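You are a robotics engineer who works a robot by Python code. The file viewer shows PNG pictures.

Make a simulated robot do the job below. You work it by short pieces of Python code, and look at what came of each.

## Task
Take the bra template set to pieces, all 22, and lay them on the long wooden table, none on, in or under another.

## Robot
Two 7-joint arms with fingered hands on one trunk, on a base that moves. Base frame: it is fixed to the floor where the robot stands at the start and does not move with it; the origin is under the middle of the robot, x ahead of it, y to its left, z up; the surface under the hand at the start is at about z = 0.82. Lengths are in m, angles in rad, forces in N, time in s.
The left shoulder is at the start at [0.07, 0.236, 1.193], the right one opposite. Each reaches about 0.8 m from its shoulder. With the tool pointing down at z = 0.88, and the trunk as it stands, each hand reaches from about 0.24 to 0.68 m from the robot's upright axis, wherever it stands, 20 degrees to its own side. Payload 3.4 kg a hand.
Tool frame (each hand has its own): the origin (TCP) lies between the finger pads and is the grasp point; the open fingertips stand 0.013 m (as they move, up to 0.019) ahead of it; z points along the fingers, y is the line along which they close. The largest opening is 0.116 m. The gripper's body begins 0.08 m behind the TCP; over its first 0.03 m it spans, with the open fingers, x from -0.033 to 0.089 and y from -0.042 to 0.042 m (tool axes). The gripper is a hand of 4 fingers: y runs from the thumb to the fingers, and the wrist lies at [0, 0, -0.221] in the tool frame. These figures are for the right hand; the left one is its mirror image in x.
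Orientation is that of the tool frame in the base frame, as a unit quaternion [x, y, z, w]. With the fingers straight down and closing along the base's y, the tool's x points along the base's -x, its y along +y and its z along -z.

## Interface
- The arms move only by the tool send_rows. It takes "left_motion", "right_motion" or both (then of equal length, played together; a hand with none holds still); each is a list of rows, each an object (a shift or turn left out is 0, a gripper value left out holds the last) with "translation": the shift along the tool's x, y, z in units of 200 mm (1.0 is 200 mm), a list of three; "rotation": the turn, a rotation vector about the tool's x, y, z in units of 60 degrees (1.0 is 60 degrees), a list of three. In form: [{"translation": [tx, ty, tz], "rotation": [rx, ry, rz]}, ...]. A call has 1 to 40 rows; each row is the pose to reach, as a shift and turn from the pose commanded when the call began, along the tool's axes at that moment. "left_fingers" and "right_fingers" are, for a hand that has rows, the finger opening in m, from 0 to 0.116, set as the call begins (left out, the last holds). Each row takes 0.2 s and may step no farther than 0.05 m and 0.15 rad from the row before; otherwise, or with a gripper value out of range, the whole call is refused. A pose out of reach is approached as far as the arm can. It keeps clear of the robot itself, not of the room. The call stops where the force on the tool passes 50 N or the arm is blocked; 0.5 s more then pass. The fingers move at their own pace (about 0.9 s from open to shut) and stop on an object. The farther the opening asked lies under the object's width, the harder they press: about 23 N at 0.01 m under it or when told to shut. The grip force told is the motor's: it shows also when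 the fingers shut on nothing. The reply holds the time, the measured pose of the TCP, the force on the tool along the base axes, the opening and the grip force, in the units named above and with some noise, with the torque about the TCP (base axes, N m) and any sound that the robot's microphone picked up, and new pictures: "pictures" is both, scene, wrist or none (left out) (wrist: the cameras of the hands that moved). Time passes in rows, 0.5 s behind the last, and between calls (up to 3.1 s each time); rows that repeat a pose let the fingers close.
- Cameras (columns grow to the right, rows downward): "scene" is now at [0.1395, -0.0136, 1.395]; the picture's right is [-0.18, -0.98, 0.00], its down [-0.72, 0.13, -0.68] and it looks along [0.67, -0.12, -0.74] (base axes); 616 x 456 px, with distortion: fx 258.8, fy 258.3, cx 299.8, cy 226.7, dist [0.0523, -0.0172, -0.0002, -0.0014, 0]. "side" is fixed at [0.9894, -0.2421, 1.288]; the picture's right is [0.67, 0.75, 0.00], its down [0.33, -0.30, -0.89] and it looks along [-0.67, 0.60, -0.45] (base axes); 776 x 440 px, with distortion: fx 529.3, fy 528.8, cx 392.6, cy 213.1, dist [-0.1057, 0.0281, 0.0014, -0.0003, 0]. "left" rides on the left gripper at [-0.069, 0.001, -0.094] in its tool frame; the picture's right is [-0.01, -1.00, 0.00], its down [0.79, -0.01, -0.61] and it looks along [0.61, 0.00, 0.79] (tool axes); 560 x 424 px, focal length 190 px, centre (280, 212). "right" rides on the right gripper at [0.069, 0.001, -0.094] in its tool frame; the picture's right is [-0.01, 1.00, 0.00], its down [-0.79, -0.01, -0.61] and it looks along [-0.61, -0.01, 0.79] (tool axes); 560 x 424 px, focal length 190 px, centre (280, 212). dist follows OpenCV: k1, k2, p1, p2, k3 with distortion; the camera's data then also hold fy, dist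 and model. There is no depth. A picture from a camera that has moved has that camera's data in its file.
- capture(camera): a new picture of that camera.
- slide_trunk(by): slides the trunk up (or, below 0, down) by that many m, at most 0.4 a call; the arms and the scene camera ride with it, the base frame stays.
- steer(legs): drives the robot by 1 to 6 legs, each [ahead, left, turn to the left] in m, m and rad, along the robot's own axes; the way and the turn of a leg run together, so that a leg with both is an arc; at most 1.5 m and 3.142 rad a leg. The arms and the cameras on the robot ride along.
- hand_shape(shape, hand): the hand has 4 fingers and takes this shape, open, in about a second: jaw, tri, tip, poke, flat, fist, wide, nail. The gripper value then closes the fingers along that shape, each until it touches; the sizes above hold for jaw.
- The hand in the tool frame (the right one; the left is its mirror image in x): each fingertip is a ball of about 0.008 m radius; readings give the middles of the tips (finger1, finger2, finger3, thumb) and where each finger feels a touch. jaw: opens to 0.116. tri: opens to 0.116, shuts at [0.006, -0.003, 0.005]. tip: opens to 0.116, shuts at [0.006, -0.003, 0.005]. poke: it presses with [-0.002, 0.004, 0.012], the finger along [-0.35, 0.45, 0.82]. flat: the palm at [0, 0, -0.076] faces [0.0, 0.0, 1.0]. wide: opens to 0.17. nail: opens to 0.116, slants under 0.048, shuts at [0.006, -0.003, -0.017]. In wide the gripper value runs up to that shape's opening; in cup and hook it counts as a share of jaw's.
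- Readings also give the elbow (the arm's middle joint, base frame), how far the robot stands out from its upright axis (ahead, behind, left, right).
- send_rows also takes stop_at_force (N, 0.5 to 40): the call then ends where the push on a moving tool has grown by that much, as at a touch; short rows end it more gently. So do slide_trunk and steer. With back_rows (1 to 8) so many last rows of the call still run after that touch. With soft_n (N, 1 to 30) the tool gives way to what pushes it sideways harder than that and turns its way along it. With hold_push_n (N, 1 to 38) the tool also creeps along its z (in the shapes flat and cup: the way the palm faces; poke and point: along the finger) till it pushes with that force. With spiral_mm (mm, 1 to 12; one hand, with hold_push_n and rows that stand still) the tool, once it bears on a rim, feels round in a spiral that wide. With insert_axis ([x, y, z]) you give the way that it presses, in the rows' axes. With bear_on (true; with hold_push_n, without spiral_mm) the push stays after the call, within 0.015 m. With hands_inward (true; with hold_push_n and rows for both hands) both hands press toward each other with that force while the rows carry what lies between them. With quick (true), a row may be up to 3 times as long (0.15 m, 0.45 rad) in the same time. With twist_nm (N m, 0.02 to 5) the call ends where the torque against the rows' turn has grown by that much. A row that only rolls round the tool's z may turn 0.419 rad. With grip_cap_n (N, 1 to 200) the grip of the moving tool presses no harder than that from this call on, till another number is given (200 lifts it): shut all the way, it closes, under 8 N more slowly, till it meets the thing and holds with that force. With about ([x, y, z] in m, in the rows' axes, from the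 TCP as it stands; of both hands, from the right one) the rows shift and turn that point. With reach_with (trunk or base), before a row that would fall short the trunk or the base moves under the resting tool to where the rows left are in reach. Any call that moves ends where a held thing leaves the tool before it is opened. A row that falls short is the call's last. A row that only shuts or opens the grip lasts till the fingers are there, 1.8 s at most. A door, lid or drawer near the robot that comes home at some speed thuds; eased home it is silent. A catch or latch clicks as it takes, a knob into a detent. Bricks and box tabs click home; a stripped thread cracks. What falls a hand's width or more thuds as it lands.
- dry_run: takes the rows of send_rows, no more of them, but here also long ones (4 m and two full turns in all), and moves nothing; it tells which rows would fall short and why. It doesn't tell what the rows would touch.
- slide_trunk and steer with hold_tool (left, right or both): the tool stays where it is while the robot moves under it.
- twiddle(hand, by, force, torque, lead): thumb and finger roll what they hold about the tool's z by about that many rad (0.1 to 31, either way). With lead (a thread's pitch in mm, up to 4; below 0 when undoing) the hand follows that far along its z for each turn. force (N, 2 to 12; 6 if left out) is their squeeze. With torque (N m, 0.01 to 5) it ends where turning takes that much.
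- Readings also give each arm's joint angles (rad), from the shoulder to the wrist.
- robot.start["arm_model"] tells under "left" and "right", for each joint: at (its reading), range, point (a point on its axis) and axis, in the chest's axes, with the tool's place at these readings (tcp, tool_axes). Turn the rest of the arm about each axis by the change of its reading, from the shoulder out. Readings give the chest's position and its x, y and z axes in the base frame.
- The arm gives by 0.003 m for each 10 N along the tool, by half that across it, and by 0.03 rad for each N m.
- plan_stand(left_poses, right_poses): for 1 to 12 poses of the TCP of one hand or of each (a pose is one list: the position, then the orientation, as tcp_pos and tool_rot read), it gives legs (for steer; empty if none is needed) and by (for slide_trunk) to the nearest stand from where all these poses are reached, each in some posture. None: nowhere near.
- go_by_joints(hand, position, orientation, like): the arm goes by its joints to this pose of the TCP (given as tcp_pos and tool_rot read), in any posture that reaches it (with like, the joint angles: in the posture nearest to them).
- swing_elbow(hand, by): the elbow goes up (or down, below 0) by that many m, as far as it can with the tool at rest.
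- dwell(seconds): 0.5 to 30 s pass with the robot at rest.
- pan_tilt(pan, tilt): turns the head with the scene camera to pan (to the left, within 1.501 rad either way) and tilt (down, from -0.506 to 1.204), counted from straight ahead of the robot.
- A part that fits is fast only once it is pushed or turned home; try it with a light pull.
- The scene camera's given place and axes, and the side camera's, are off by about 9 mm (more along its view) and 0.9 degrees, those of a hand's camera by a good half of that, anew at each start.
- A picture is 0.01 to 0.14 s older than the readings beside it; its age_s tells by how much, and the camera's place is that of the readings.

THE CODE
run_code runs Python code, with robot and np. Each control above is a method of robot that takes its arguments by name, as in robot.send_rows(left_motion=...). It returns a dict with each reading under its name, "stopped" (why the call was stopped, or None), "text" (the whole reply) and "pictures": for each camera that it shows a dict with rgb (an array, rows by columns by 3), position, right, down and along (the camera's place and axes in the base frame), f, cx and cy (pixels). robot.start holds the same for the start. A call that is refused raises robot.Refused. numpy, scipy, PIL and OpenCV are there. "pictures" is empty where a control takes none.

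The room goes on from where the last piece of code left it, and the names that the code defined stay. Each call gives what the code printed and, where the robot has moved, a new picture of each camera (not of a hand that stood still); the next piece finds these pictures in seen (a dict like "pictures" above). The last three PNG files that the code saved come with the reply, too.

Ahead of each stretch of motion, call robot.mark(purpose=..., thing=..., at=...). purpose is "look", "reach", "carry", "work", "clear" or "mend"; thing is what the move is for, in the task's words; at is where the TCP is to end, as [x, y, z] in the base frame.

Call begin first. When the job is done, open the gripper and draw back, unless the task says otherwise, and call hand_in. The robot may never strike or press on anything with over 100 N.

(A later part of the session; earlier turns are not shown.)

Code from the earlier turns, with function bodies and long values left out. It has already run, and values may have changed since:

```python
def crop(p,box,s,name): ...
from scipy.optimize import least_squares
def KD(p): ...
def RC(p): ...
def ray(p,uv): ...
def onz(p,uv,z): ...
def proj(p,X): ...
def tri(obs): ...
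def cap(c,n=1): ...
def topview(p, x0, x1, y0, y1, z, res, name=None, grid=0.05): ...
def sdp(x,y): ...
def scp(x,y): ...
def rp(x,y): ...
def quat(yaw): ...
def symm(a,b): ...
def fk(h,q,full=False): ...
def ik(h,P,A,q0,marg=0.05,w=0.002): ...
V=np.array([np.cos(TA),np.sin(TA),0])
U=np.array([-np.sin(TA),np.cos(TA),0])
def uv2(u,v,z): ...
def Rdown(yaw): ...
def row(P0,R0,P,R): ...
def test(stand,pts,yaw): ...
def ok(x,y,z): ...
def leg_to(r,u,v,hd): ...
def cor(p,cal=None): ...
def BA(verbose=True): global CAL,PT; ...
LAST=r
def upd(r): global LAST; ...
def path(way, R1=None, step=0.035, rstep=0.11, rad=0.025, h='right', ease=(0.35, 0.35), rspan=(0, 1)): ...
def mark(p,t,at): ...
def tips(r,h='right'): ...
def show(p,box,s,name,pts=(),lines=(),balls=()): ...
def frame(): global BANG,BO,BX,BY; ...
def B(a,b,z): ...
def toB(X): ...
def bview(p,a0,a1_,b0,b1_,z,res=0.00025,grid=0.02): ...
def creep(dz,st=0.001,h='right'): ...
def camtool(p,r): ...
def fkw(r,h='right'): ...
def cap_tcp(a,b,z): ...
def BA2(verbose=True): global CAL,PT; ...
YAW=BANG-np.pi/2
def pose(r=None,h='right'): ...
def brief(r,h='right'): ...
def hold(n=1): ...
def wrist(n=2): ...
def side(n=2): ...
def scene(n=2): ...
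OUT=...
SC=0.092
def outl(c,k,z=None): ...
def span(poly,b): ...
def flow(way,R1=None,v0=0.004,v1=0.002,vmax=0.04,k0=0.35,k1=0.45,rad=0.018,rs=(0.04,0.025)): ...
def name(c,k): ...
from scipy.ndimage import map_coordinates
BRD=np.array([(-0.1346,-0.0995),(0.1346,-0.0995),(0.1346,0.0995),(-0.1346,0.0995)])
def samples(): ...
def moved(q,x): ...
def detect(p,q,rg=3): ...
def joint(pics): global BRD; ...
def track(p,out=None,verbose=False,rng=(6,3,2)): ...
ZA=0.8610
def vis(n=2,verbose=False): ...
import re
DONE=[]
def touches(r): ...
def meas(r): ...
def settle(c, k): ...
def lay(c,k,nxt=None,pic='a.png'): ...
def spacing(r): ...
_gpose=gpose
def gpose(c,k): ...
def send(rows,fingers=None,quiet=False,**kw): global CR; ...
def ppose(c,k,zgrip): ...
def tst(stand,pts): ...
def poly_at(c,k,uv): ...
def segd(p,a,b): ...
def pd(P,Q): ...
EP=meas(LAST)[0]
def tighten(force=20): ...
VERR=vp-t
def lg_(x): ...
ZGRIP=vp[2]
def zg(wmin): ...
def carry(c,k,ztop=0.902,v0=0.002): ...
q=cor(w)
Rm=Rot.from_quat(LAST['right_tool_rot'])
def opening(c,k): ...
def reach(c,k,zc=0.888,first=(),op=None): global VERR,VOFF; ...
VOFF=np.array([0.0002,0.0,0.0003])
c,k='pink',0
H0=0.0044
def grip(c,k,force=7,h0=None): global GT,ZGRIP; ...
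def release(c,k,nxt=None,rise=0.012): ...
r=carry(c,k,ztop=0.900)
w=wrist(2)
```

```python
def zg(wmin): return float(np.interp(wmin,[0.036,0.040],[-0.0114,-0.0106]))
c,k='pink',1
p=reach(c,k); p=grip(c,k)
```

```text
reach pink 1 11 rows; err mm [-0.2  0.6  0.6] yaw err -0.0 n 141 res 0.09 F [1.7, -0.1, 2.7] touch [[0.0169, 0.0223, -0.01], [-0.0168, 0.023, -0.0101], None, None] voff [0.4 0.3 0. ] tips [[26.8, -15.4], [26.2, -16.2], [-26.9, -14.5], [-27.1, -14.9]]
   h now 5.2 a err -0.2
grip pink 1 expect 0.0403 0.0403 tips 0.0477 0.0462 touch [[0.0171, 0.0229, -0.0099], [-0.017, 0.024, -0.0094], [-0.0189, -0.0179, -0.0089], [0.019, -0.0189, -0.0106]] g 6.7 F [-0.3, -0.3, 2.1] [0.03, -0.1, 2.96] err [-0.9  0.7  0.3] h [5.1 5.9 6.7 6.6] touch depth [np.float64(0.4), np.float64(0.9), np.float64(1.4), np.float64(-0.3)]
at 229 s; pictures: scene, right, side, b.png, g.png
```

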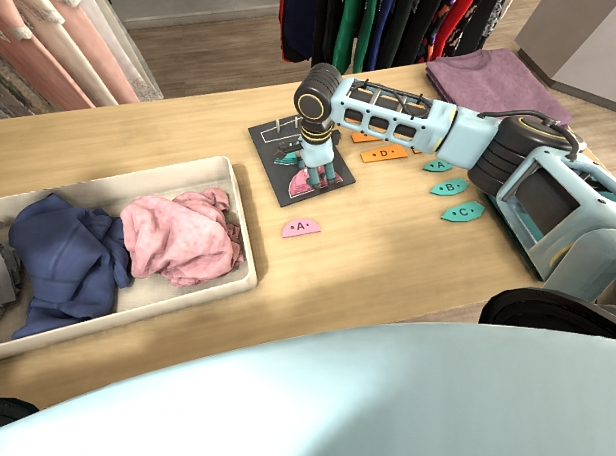

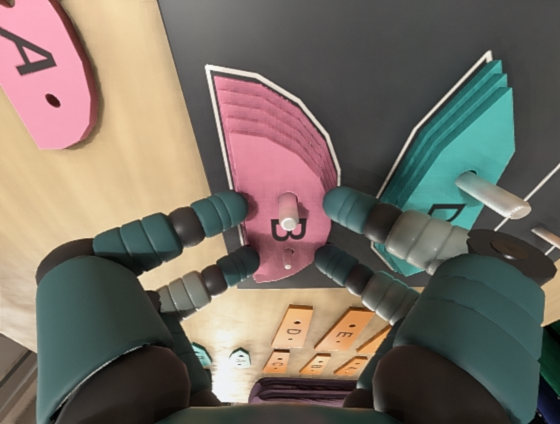

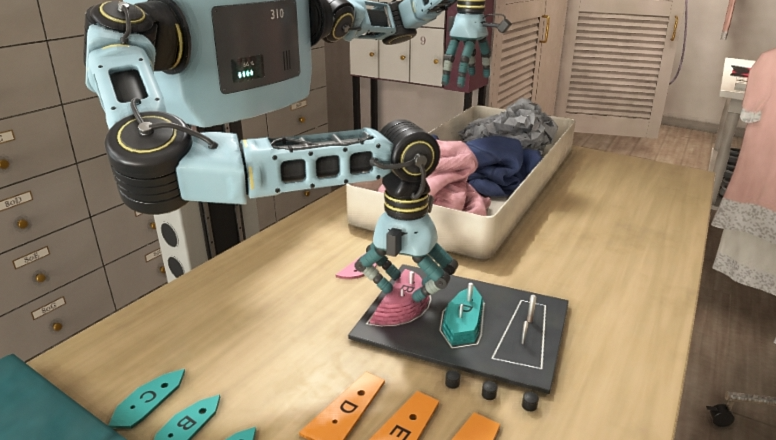

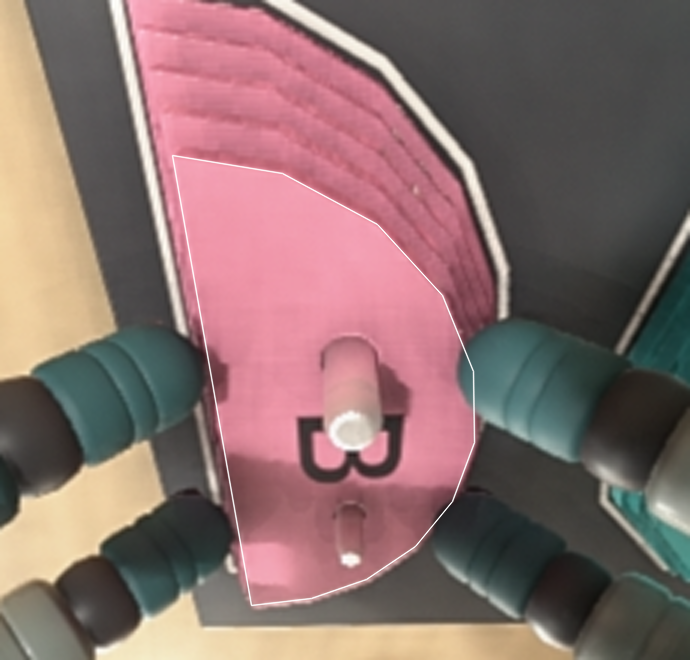

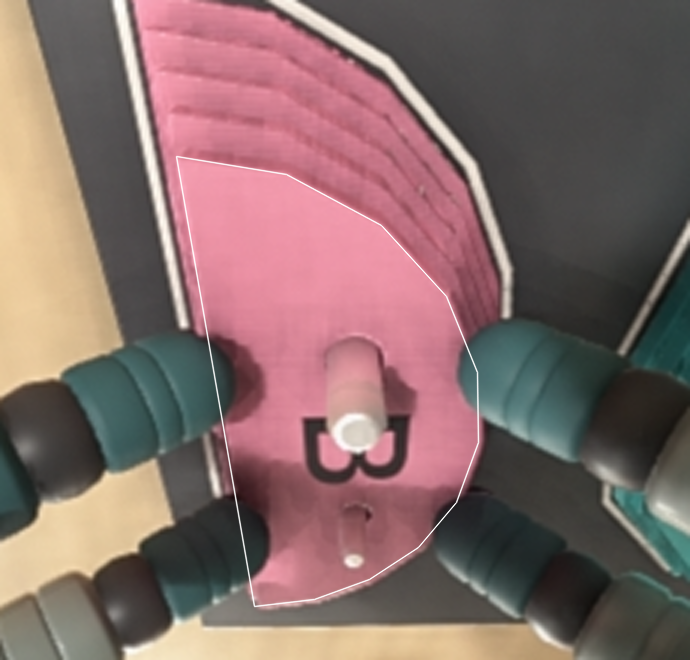

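```python
r=carry(c,k,ztop=0.900); print(EP,r['right_fingertips']); w=wrist(2); show(w,(100,60,460,340),2,'a.png')
settle(c,k); release(c,k,('pink',2))
```

```text
carry pink 1 18 rows; est-target mm [199.   -4.1  34.1] F [0.1, 0.9, 0.1] g 6.9 tips [0.029  0.0267] touch [None, None, None, None] stop stopped in row 4 (right hand): the held thing left the tool; the commanded pose is now the measured one []
Traceback (most recent call last):
  File "code98", line 1, in <module>
    r=carry(c,k,ztop=0.900); print(EP,r['right_fingertips']); w=wrist(2); show(w,(100,60,460,340),2,'a.png')
  File "code92", line 9, in carry
    assert not r['stopped'] and np.abs(np.array(spacing(r))-s0).max()<0.005
           ^^^^^^^^^^^^^^^^^^^^^^^^^^^^^^^^^^^^^^^^^^^^^^^^^^^^^^^^^^^^^^^^
AssertionError
at 231 s; pictures: scene, right, side
```

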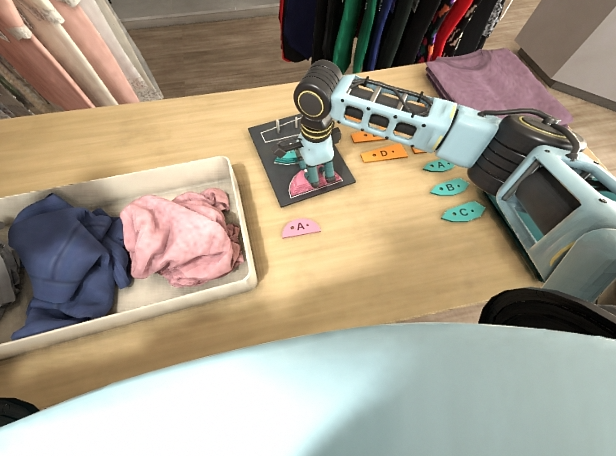

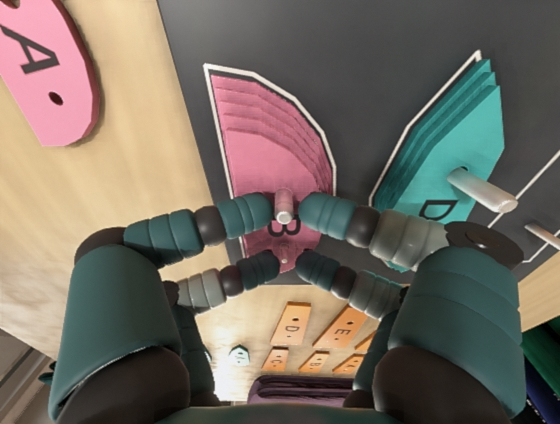

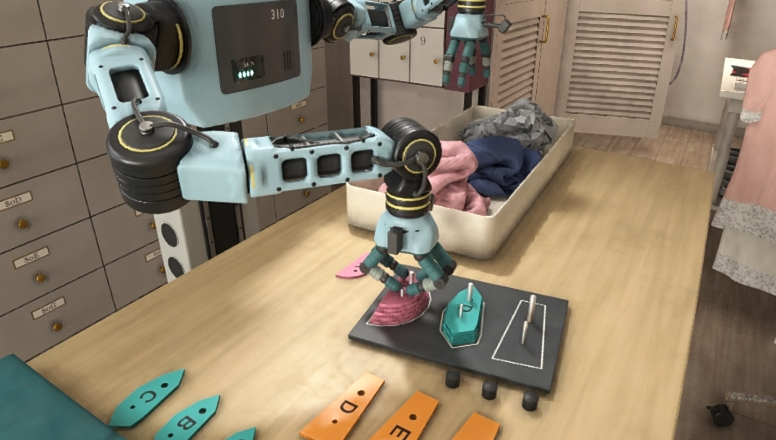

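```python
vp,vy,p,n,e=vis(4); t,d,m,w1,w2=gpose(c,k); print('err',((toB(vp)-toB(t))*1000).round(1),n,e,(vp-EP)*1000,LAST['right_fingertips'])
show(p,(215,110,345,290),6,'a.png',lines=[outl(c,k)]); show(p,(215,110,345,290),6,'b.png');
print(LAST['text'][-900:])
```

```text
err [ 0.2 -0.   4.1] 154 0.11893721052870401 [ 0.4433 -0.1254 -0.2775] [[0.0196, 0.0168, -0.0206], [-0.0186, 0.0172, -0.0203], [-0.0191, -0.0095, -0.0206], [0.0187, -0.0122, -0.0196]]
.5262, 0.2105, 0.8493]
right_tool_rot: [0.536, 0.844, -0.001, 0.0]
right_ft_force: [0.1, 0.9, 0.1]
right_ft_torque: [-0.01, 0.01, 0.0]
right_width: 0.0158
right_grasp_force: 6.9
right_shape: nail
right_fingertips: [[0.0196, 0.0168, -0.0206], [-0.0186, 0.0172, -0.0203], [-0.0191, -0.0095, -0.0206], [0.0187, -0.0122, -0.0196]]
right_joint angles: [1.107, 0.529, -1.304, 1.527, 1.175, -1.573, 0.763]
right_elbow: [0.3918, -0.0637, 1.0819]
right joints allow a turn about the tool's z of: [2.618, -3.84]
trunk travel left (down, up): [-0.694, 0.246]
robot x, y, heading: [0.0182, 0.2009, 0.255]
stands out: [0.574, 0.263, 0.575, 0.421]
chest position: [0.0171, 0.1998, 1.187]
chest axes: [[0.9671, 0.2543, -0.0018], [-0.2543, 0.9671, -0.0009], [0.0015, 0.0013, 1.0]]
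head pan, tilt: [-0.201, 1.119]
stopped in row 4 (right hand): the held thing left the tool; the commanded pose is now the measured one
at 231 s; pictures: a.png, b.png
```

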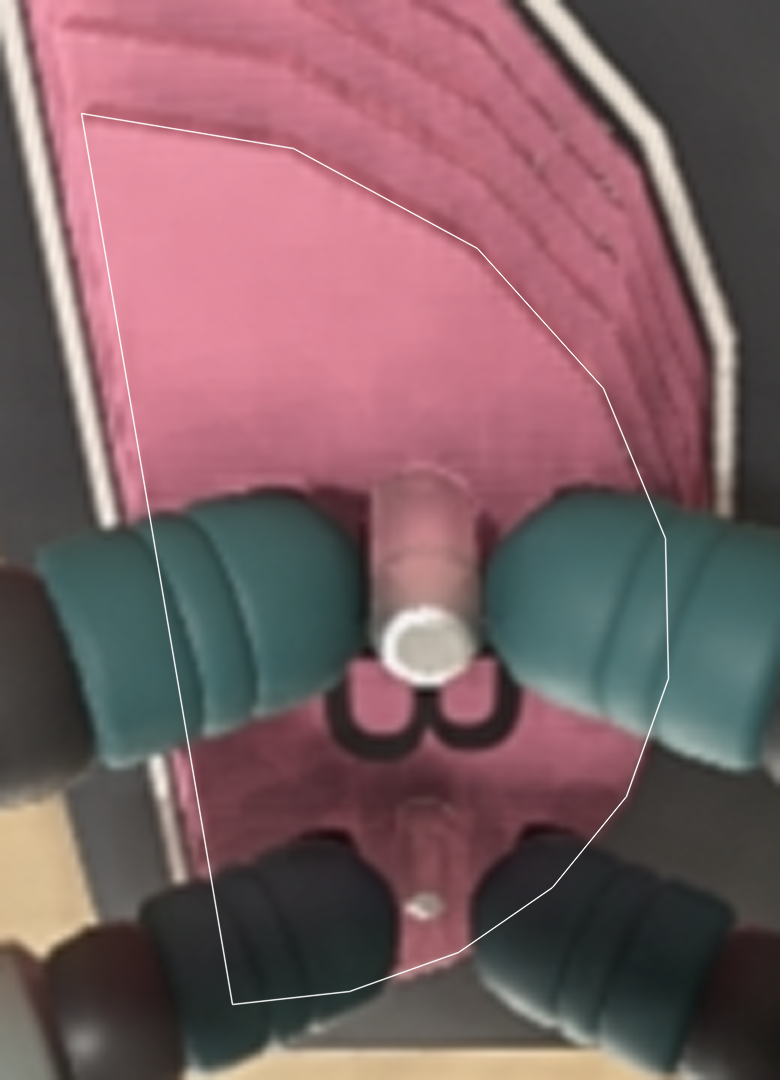

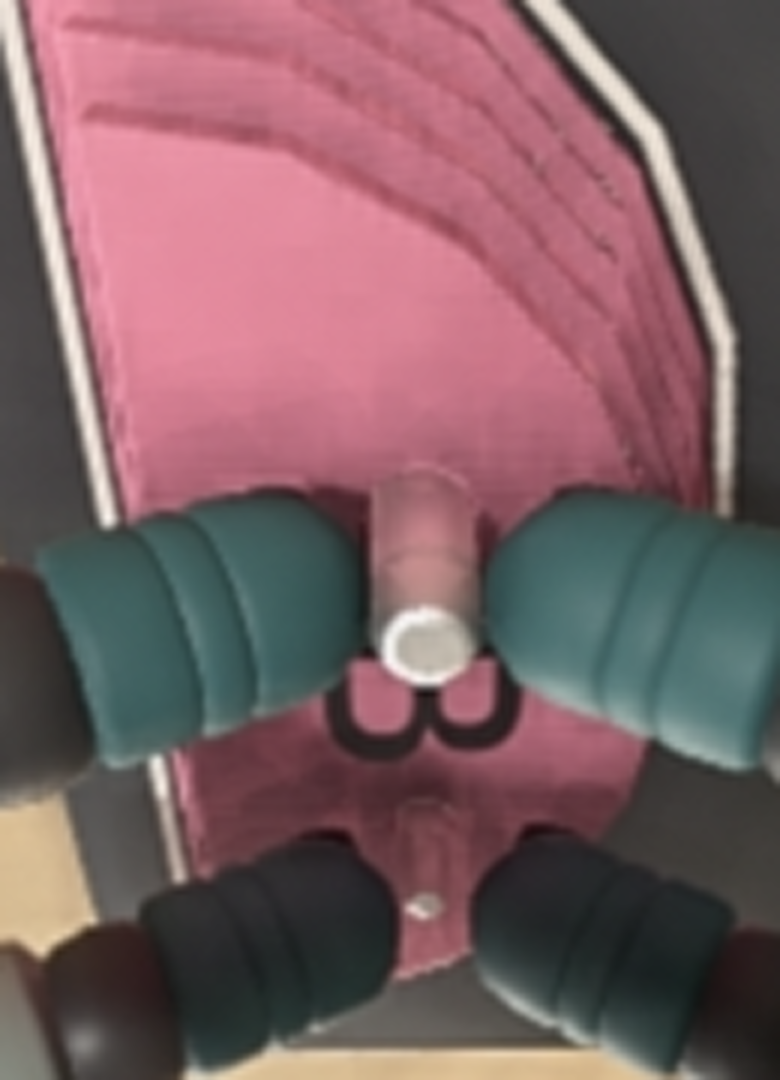

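```python
AO={'pink':0.0009,'teal':0.0005}
def gpose(c,k):
    t,d,m,w1,w2=_gpose(c,k); return t+AO.get(c,0)*BX,d,m,w1,w2
def opening(c,k): return min(max(gpose(c,k)[3:])+0.005,0.047)
def zg(wmin): return -0.0108
H0=0.0038
t,d,m,w1,w2=gpose(c,k); P,R=pose(); g=P-(vp-t); mark('mend',name(c,k),g)
rows=hold(1)+[row(P,R,P+(g-P)*f,R) for f in (0.5,0.9,1,1)]
r=send(rows,opening(c,k),quiet=True); brief(r); print(r['right_fingertips'])
vp,vy,p,n,e=vis(3); VERR=vp-t; print('err',((toB(vp)-toB(t))*1000).round(1),n,e)
show(p,(170,80,400,300),3,'b.png',lines=[outl(c,k)]);
```

```text
t232.6 est [0.528  0.2111 0.8452] B [-0.0896  0.0001] yaw -64.8 tilt [-0.001 -0.002] F [0.4, 0.0, 1.4] w 0.0443 g 0.0 stop None
    right_touch: [-, [-0.0163, 0.0216, -0.0112], -, -]
[[0.019, 0.0275, -0.0149], [-0.0183, 0.0267, -0.0148], [-0.0192, -0.0277, -0.0135], [0.0192, -0.0273, -0.0146]]
err [-0.2  0.1  0.2] 145 0.09506366901946933
at 233 s; pictures: scene, right, side, b.png
```

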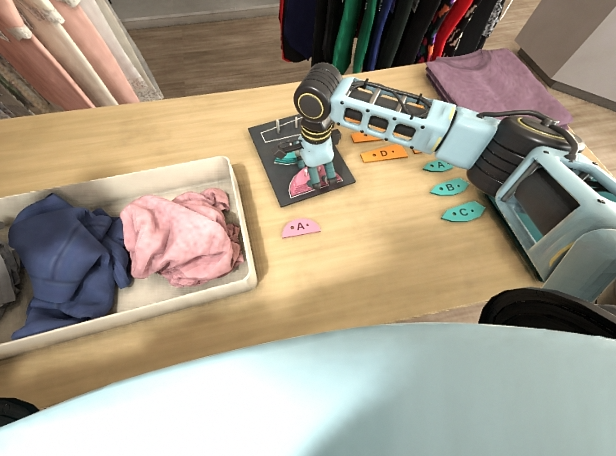

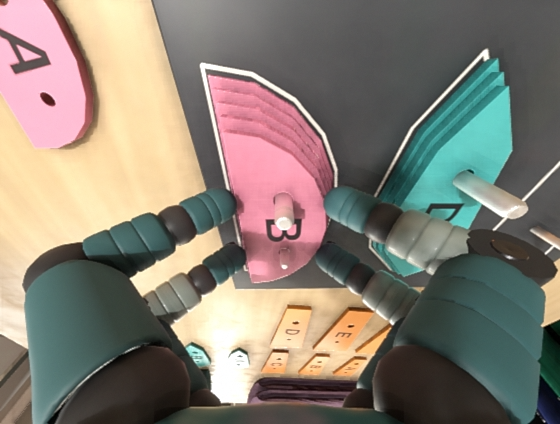

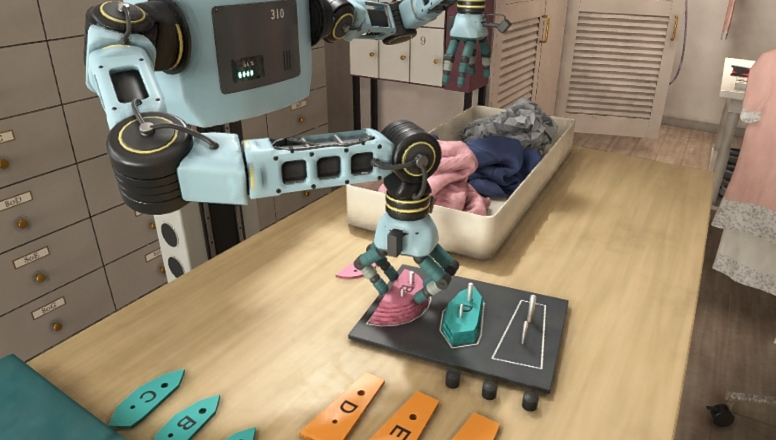

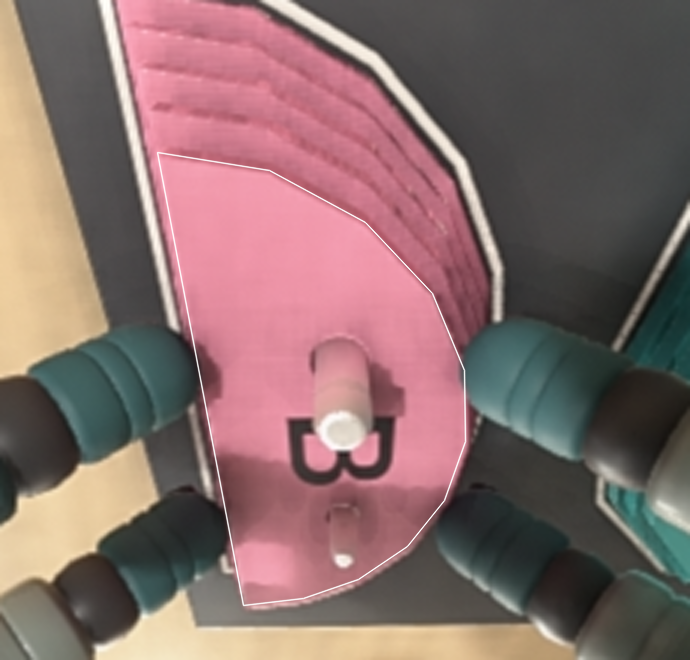

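```python
p=grip(c,k); print(LAST['right_fingertips'],LAST['right_width'])
```

```text
h now 3.9 a err -0.2
grip pink 1 expect 0.0403 0.0403 tips 0.0475 0.0472 touch [[0.016, 0.0211, -0.0085], [-0.0156, 0.0219, -0.009], [-0.0187, -0.0222, -0.01], [0.0174, -0.0207, -0.01]] g 5.9 F [0.3, -0.5, 4.2] [-0.21, 0.1, 1.48] err [0.  0.3 1.2] h [7.6 6.8 6.8 7. ] touch depth [np.float64(1.1), np.float64(0.6), np.float64(-0.4), np.float64(-0.4)]
[[0.0194, 0.0228, -0.0172], [-0.0189, 0.024, -0.0164], [-0.0189, -0.0232, -0.0164], [0.0176, -0.0247, -0.0166]] 0.0299
at 233 s; pictures: scene, right, side, g.png
```

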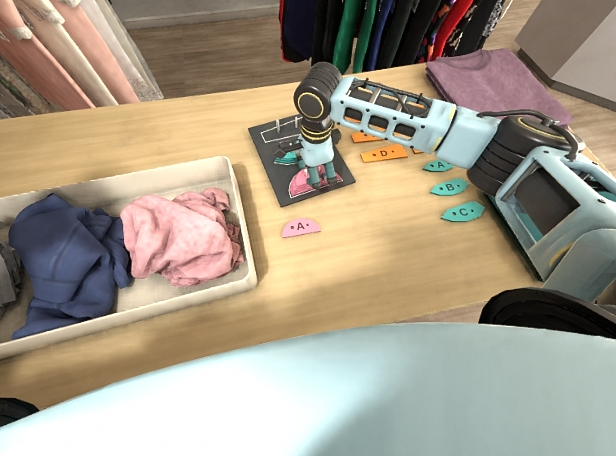

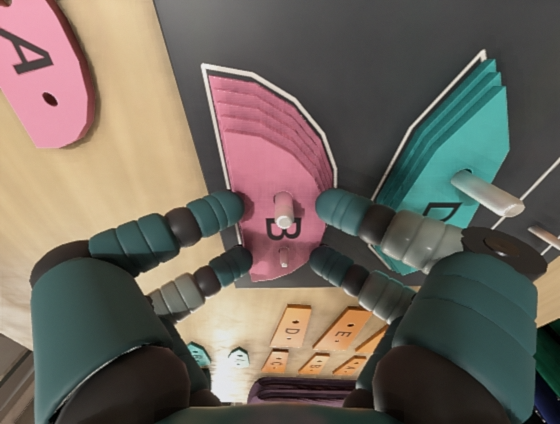

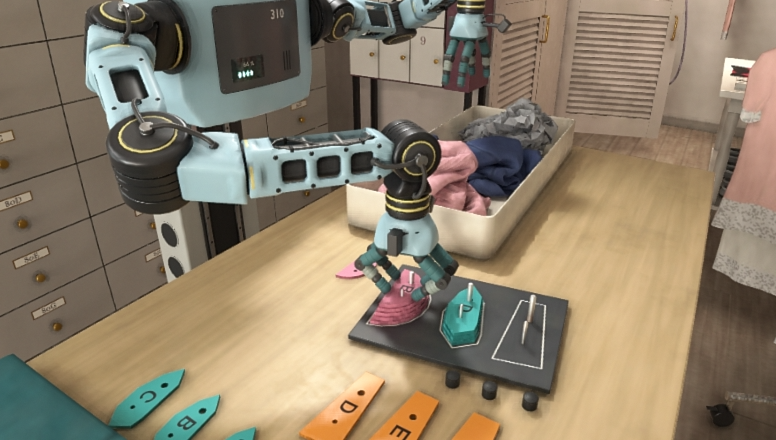

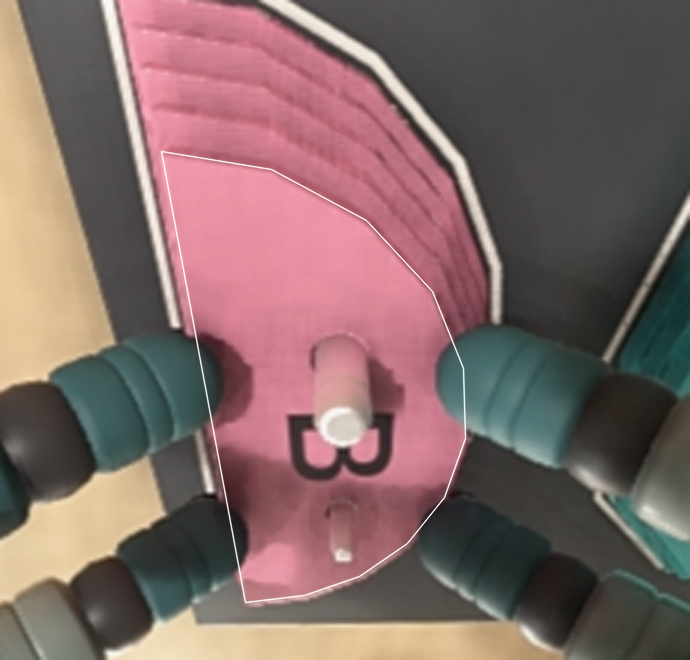

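```python
rc=robot.capture(camera='right'); print(rc.keys()); print(rc['text'][:1500])
dr=robot.dry_run(right_motion=hold(1)); print(dr.keys()); print(dr['text'])
vp,vy,p,n,e=vis(3); print('err',((toB(vp)-toB(t))*1000).round(1),n,e)
show(p,(215,150,345,290),6,'a.png',lines=[outl(c,k)]);
```

```text
dict_keys(['stopped', 'text', 'taken', 'pictures'])
taken
dict_keys(['stopped', 'text', 'every row is in reach', 'right fingertips at the last pose, as now bent (base frame)', 'pictures'])
every row is in reach
right fingertips at the last pose, as now bent (base frame): [[0.541, 0.238, 0.862], [0.558, 0.204, 0.862], [0.515, 0.184, 0.862], [0.499, 0.217, 0.862]]
err [0.  0.3 1.2] 146 0.08722121750611994
at 233 s; pictures: scene, side, a.png
```

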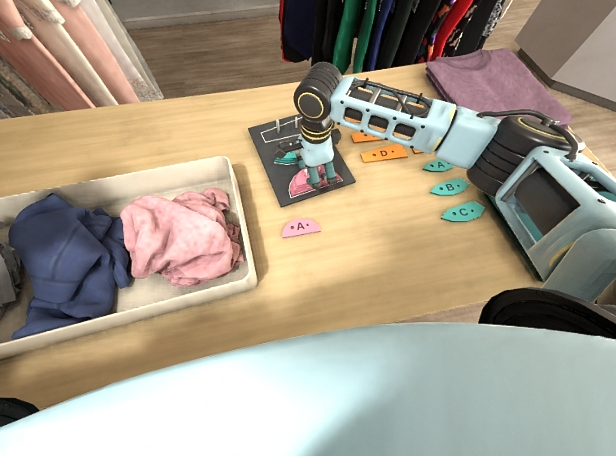

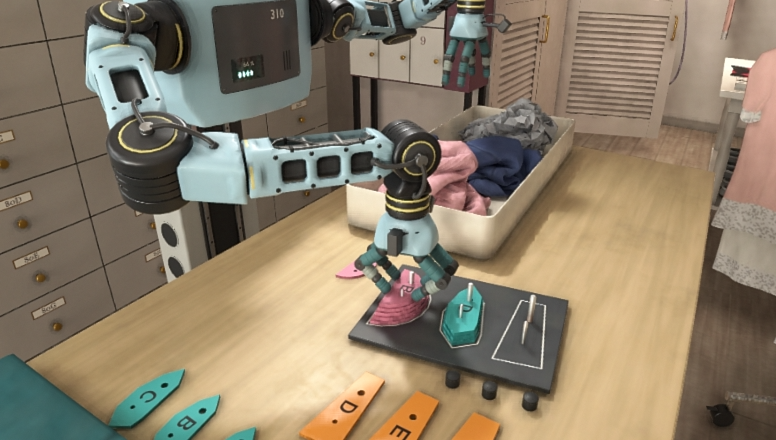

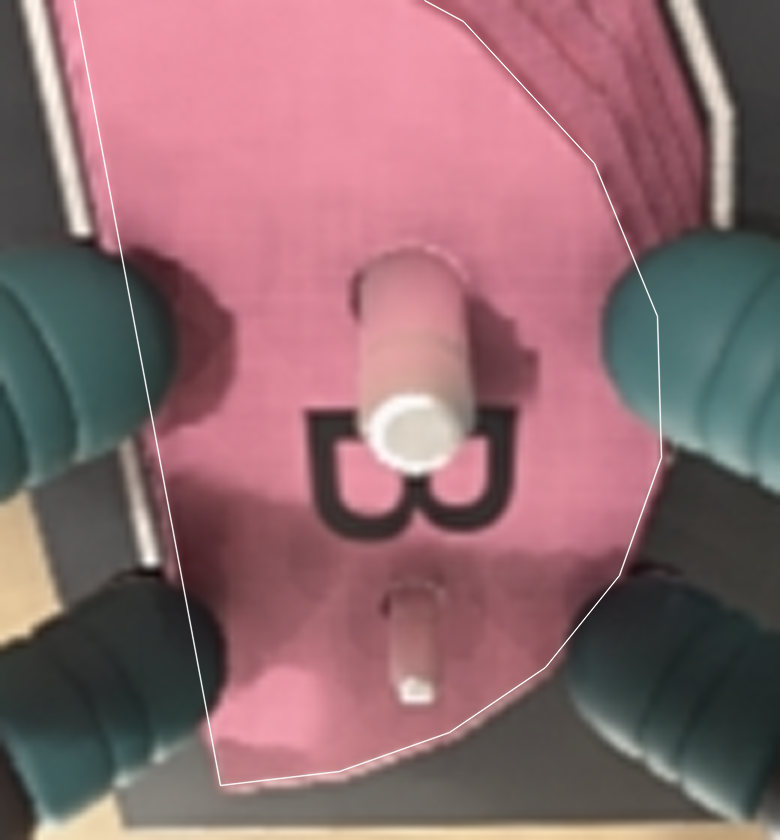

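```python
mark('carry',name(c,k),ppose(c,k,ZGRIP)[0]); PZ=-0.0004
r=carry(c,k,ztop=0.900); print(EP,r['right_fingertips']); w=wrist(2); show(w,(100,60,460,340),2,'a.png')
settle(c,k); release(c,k,('pink',2))
```

```text
carry pink 1 18 rows; est-target mm [-0.7  0.1 -0.6] F [-0.3, -0.2, 0.5] g 6.7 tips [0.0463 0.045 ] touch [[0.0139, 0.0222, -0.0079], [-0.0139, 0.0221, -0.0073], [-0.0211, -0.0211, -0.0085], [0.0176, -0.0203, -0.009]] stop None []
[0.3273 0.215  0.8155] [[0.0194, 0.0228, -0.0172], [-0.0193, 0.0228, -0.0169], [-0.0194, -0.0222, -0.0173], [0.0176, -0.0235, -0.0182]]
released pink 1 F [0.4, 0.4, -0.4] w 0.0468 None None []
at 239 s; pictures: scene, right, side, a.png, c.png
```

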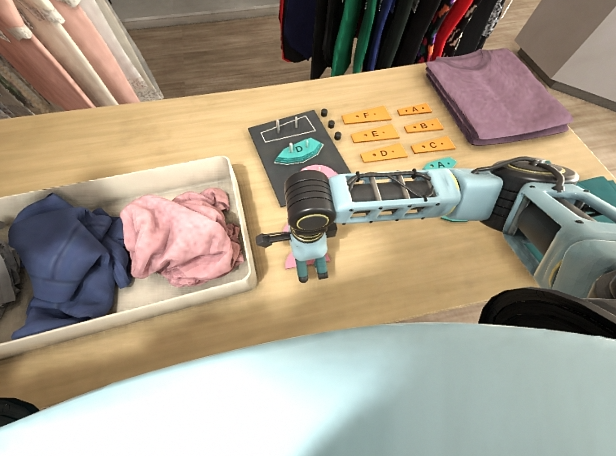

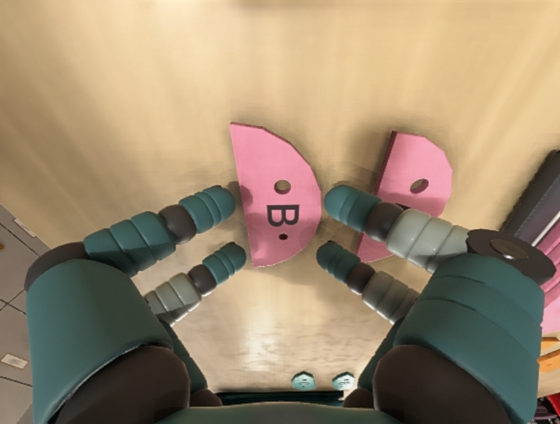

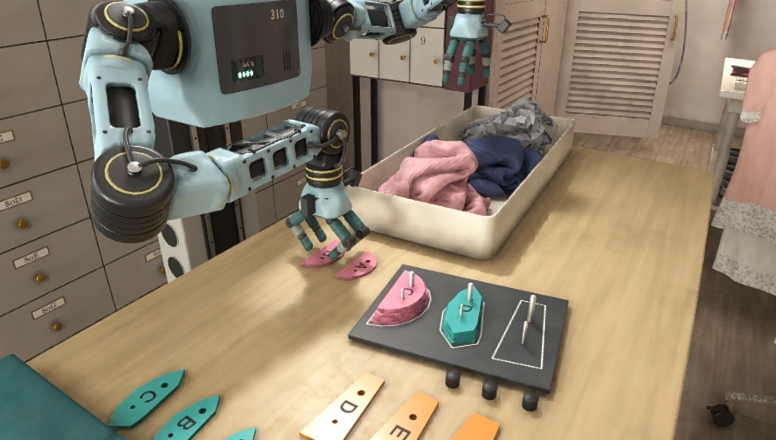

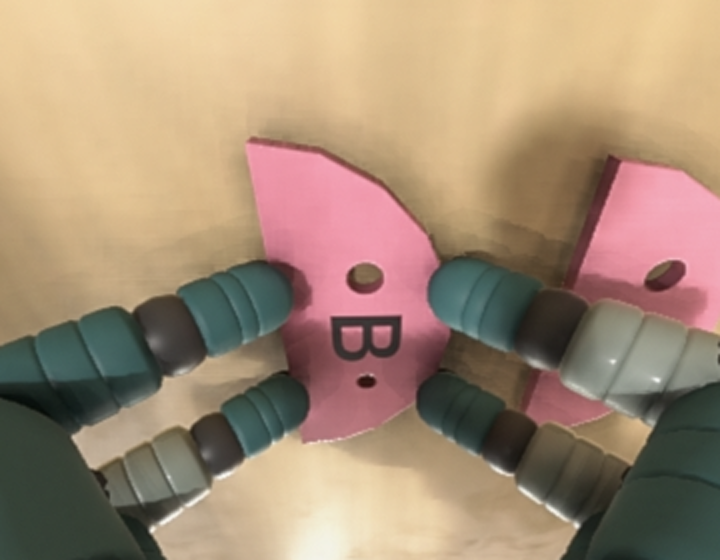

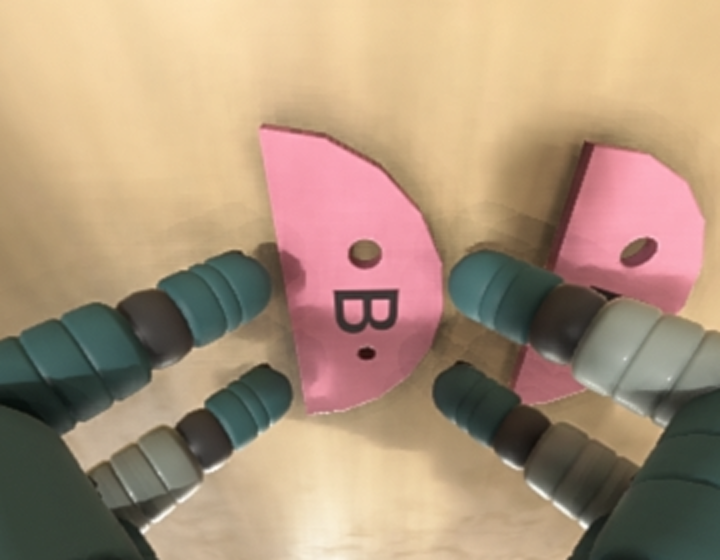

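```python
print(LAST['right_fingertips'],LAST['right_width'])
zt=np.mean(np.array(LAST['right_fingertips'])[:,2]); print(zt)
ZTIP=zt
def zg(wmin): return H0+ZTIP-0.0003
c,k='teal',3
p=reach(c,k)
```

```text
[[0.0193, 0.0276, -0.0141], [-0.0186, 0.0278, -0.0141], [-0.0193, -0.0285, -0.0144], [0.0179, -0.028, -0.0129]] 0.0468
-0.013875
reach teal 3 15 rows; err mm [0.9 0.1 0.9] yaw err 0.0 n 153 res 0.13 F [0.8, -0.3, 1.3] touch [None, None, [-0.0181, -0.0236, -0.0102], None] voff [0.6 0.3 0. ] tips [[27.6, -14.1], [27.8, -14.1], [-28.5, -14.4], [-28.0, -12.9]]
at 243 s; pictures: scene, right, side, b.png
```

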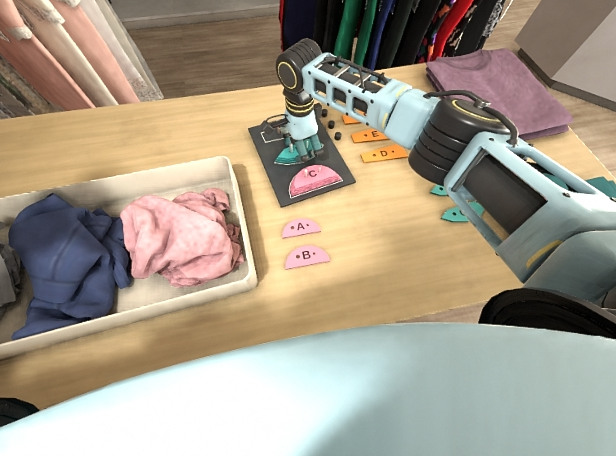

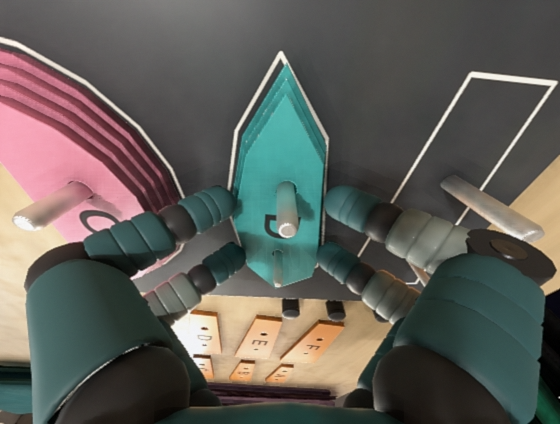

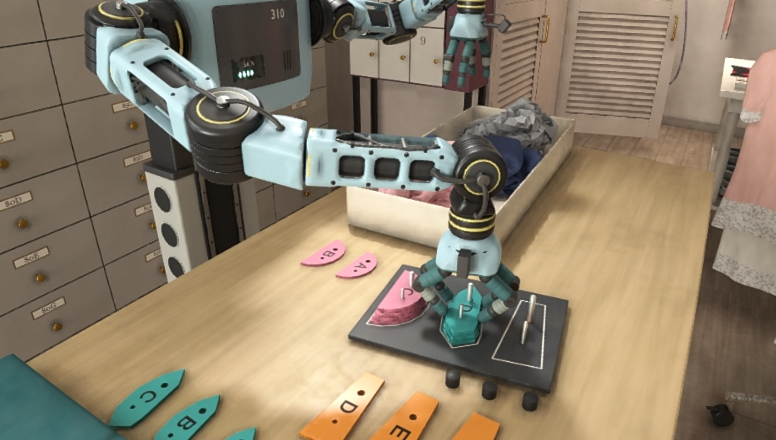

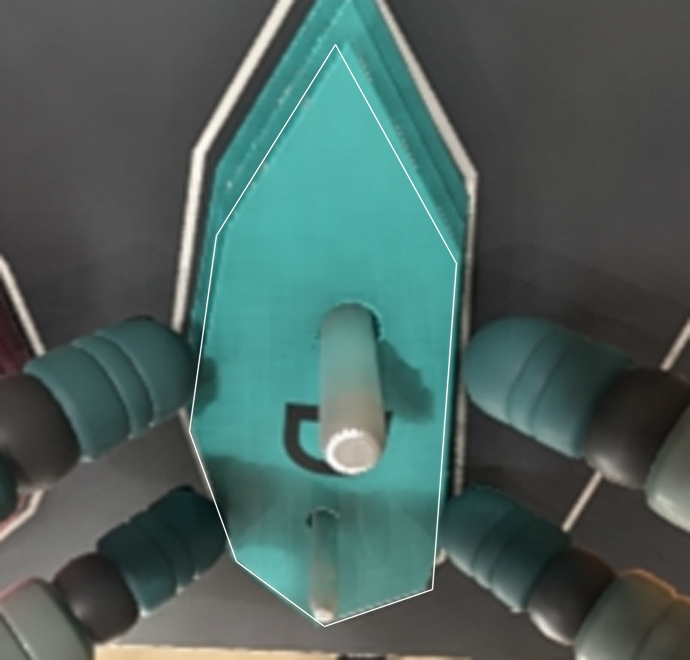

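```python
H0=0.0030
p=grip(c,k); print(LAST['right_fingertips'],LAST['right_width'],ZGRIP-(ZA-0.005*k))
```

```text
h now 3.6 a err 0.9
grip teal 3 expect 0.0391 0.0429 tips 0.0442 0.0478 touch [[0.0138, 0.0202, -0.008], [-0.0223, 0.0218, -0.0087], [-0.0167, -0.0229, -0.0096], [0.0133, -0.0218, -0.0079]] g 6.8 F [1.2, 0.6, 2.2] [0.43, -0.04, 1.59] err [1.1 0.2 1.8] h [7.9 8.  6.4 8.4] touch depth [np.float64(1.3), np.float64(0.6), np.float64(-0.3), np.float64(1.4)]
[[0.0189, 0.0208, -0.0172], [-0.0183, 0.0229, -0.0173], [-0.0186, -0.0249, -0.0157], [0.0171, -0.0234, -0.0177]] 0.0307 -0.009349493362612482
at 244 s; pictures: scene, right, side, g.png
```

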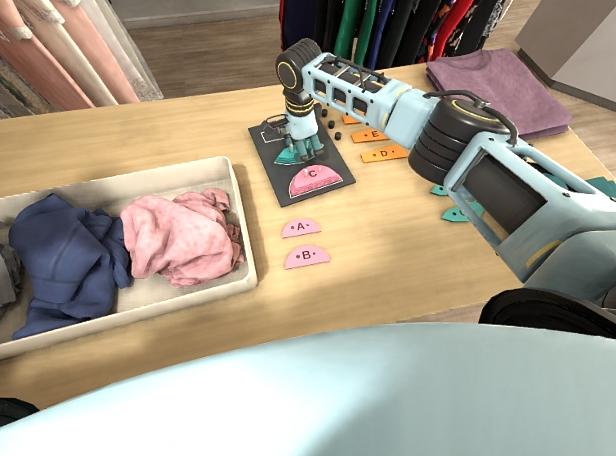

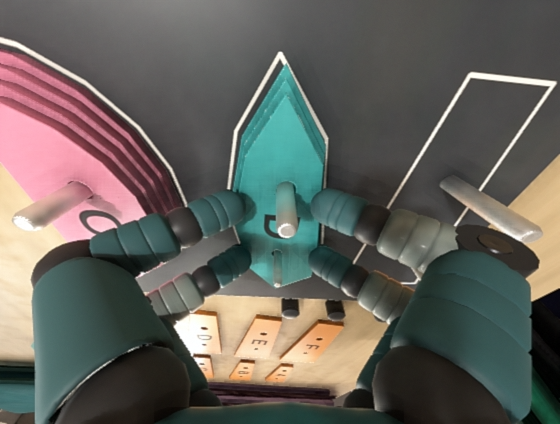

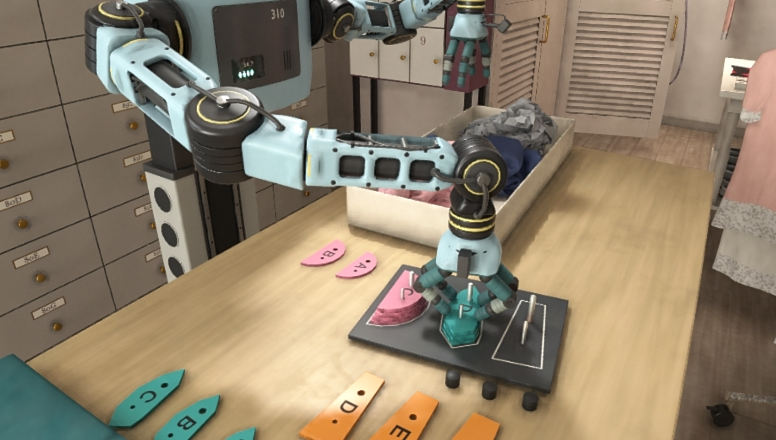

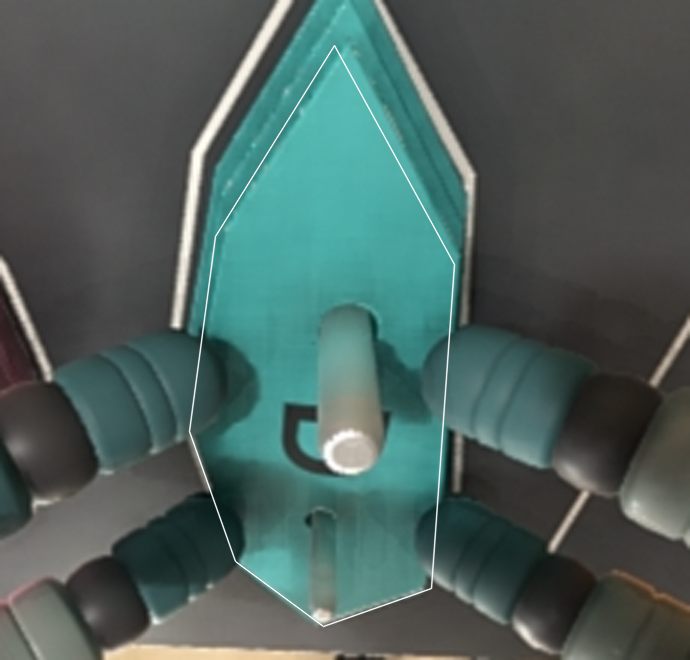

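```python
def zg(wmin): return -0.0110
r=carry(c,k,ztop=0.900); print(EP,r['right_fingertips']); w=wrist(2); show(w,(100,60,460,340),2,'a.png')
settle(c,k); release(c,k,('pink',2))
```

```text
carry teal 3 22 rows; est-target mm [74.3 99.2 57.5] F [0.4, 1.0, 0.0] g 0.0 tips [0.0232 0.0273] touch [None, None, None, None] stop stopped in row 16 (right hand): the held thing left the tool; the commanded pose is now the measured one []
Traceback (most recent call last):
  File "code106", line 2, in <module>
    r=carry(c,k,ztop=0.900); print(EP,r['right_fingertips']); w=wrist(2); show(w,(100,60,460,340),2,'a.png')
  File "code92", line 9, in carry
    assert not r['stopped'] and np.abs(np.array(spacing(r))-s0).max()<0.005
           ^^^^^^^^^^^^^^^^^^^^^^^^^^^^^^^^^^^^^^^^^^^^^^^^^^^^^^^^^^^^^^^^
AssertionError
at 248 s; pictures: scene, right, side
```

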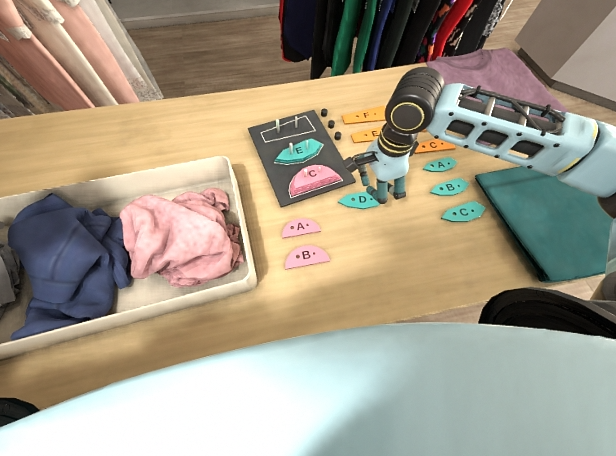

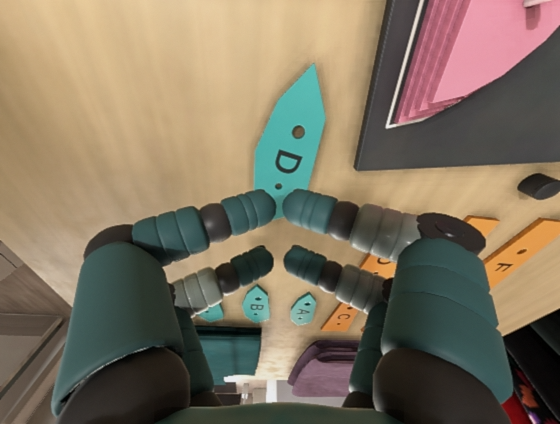

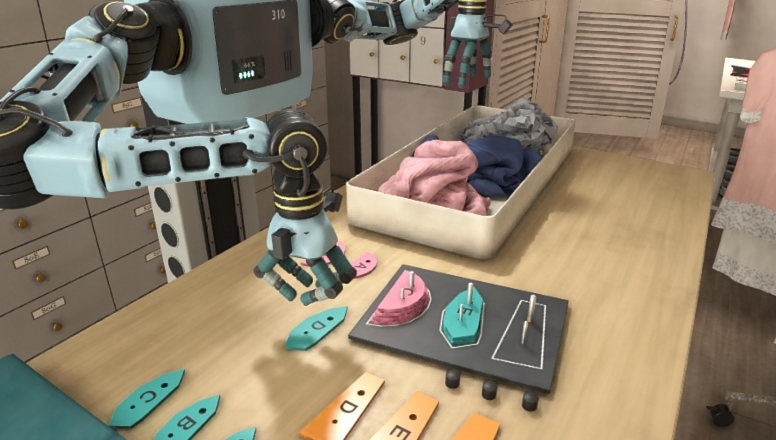

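```python
w=wrist(4); sd=side(4); sc=scene(4)
def fitplate(p,c,k,x0,z=0.826,sides=None,it=(5,3,2),verbose=True):
    # pose (x,y,ang) of a plate's top outline from the edges in one picture
    q=cor(p); poly=OUT[c]*(1+SC*k); x=np.array(x0,float); rgb=p['rgb'].astype(float)
    ch=(rgb[...,1]+rgb[...,2]*0.5-1.5*rgb[...,0]) if c=='teal' else (rgb[...,0]+rgb[...,2]-2*rgb[...,1])
    S_=[(a+(b-a)*t,(b-a)/np.linalg.norm(b-a)) for a,b in zip(poly,np.roll(poly,-1,0)) for t in np.linspace(0.15,0.85,max(2,int(np.linalg.norm(b-a)/0.003)))]
    A=np.array([s[0] for s in S_]); Tn=np.array([s[1] for s in S_])
    def W(x,A): 
        cs,sn=np.cos(x[2]),np.sin(x[2]); return np.c_[x[0]+A[:,0]*cs-A[:,1]*sn,x[1]+A[:,0]*sn+A[:,1]*cs,np.full(len(A),z)]
    for rg in it:
        px=proj(q,W(x,A)); tn=proj(q,W(x,A+0.001*Tn))-px; tn/=np.linalg.norm(tn,axis=1)[:,None]; nr=np.c_[tn[:,1],-tn[:,0]]
        cen=proj(q,W(x,np.zeros((1,2)))); nr*=np.sign(((px-cen)*nr).sum(1))[:,None]
        ss=np.arange(-rg-1,rg+1.01,0.25); O=[];I=[]
        for i in range(len(A)):
            pts=px[i]+ss[:,None]*nr[i]; v=map_coordinates(ch,[pts[:,1],pts[:,0]],order=1); g_=-(v[6:]-v[:-6]); j=np.argmax(g_)
            out=np.array([map_coordinates(rgb[...,m],[pts[-2:,1],pts[-2:,0]],order=1).mean() for m in range(3)])
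            if g_[j]>(40 if c=='teal' else 18) and 0<j<len(g_)-1 and out[0]>out[1]>out[2]: O.append(pts[j+3]); I.append(i)
        I=np.array(I); O=np.array(O)
        s_=least_squares(lambda x:((proj(q,W(x,A[I]))-O)*nr[I]).sum(1),x,x_scale=[1e-3,1e-3,1e-2],loss='cauchy',f_scale=0.5); x=s_.x
    if verbose: print('fit',x[:2].round(4),np.degrees(x[2]).round(1),'n',len(I),'of',len(A),'res',np.median(np.abs(s_.fun)).round(2))
    return x,W(x,poly)
q=cor(w); tipP=onz(q,(314,63),0.826).ravel(); hole=onz(q,(298,132),0.826).ravel(); h2=onz(q,(278,186),0.826).ravel(); print(tipP,hole,h2,OUT['teal'])
ax=(tipP-h2)[:2]; ang=np.arctan2(ax[1],ax[0])-np.pi/2
xD,lD=fitplate(w,'teal',3,[*(hole[:2]*0.45+h2[:2]*0.55),ang],it=(8,5,3,2))
print('uv',np.r_[xD[:2],0]@U,np.r_[xD[:2],0]@V,'board frame',toB(np.r_[xD[:2],0.826]).round(4),toB(lD).round(3),BRD)
show(w,(200,30,460,260),4,'a.png',lines=[lD]); show(sd,(270,250,450,380),5,'b.png',lines=[lD]); show(sc,(260,140,420,260),6,'c.png',lines=[lD]);
```

```text
[0.4724 0.1461 0.826 ] [0.4806 0.1086 0.826 ] [0.484  0.0641 0.826 ] [[-0.0043  0.0466]
 [ 0.011   0.027 ]
 [ 0.02   -0.033 ]
 [ 0.0021 -0.0463]
 [-0.014  -0.028 ]
 [-0.02    0.    ]
 [-0.0155  0.028 ]]
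fit [0.4833 0.0878] 5.7 n 58 of 87 res 0.29
uv -0.038532972571161145 0.48970709209350793 board frame [-0.1827 -0.0923  0.826 ] [[-0.168 -0.034  0.826]
 [-0.158 -0.065  0.826]
 [-0.173 -0.141  0.826]
 [-0.2   -0.149  0.826]
 [-0.211 -0.12   0.826]
 [-0.207 -0.084  0.826]
 [-0.189 -0.052  0.826]] [[-0.1344 -0.0992]
 [ 0.1343 -0.0991]
 [ 0.1348  0.0999]
 [-0.1353  0.0991]]
at 248 s; pictures: a.png, b.png, c.png
```

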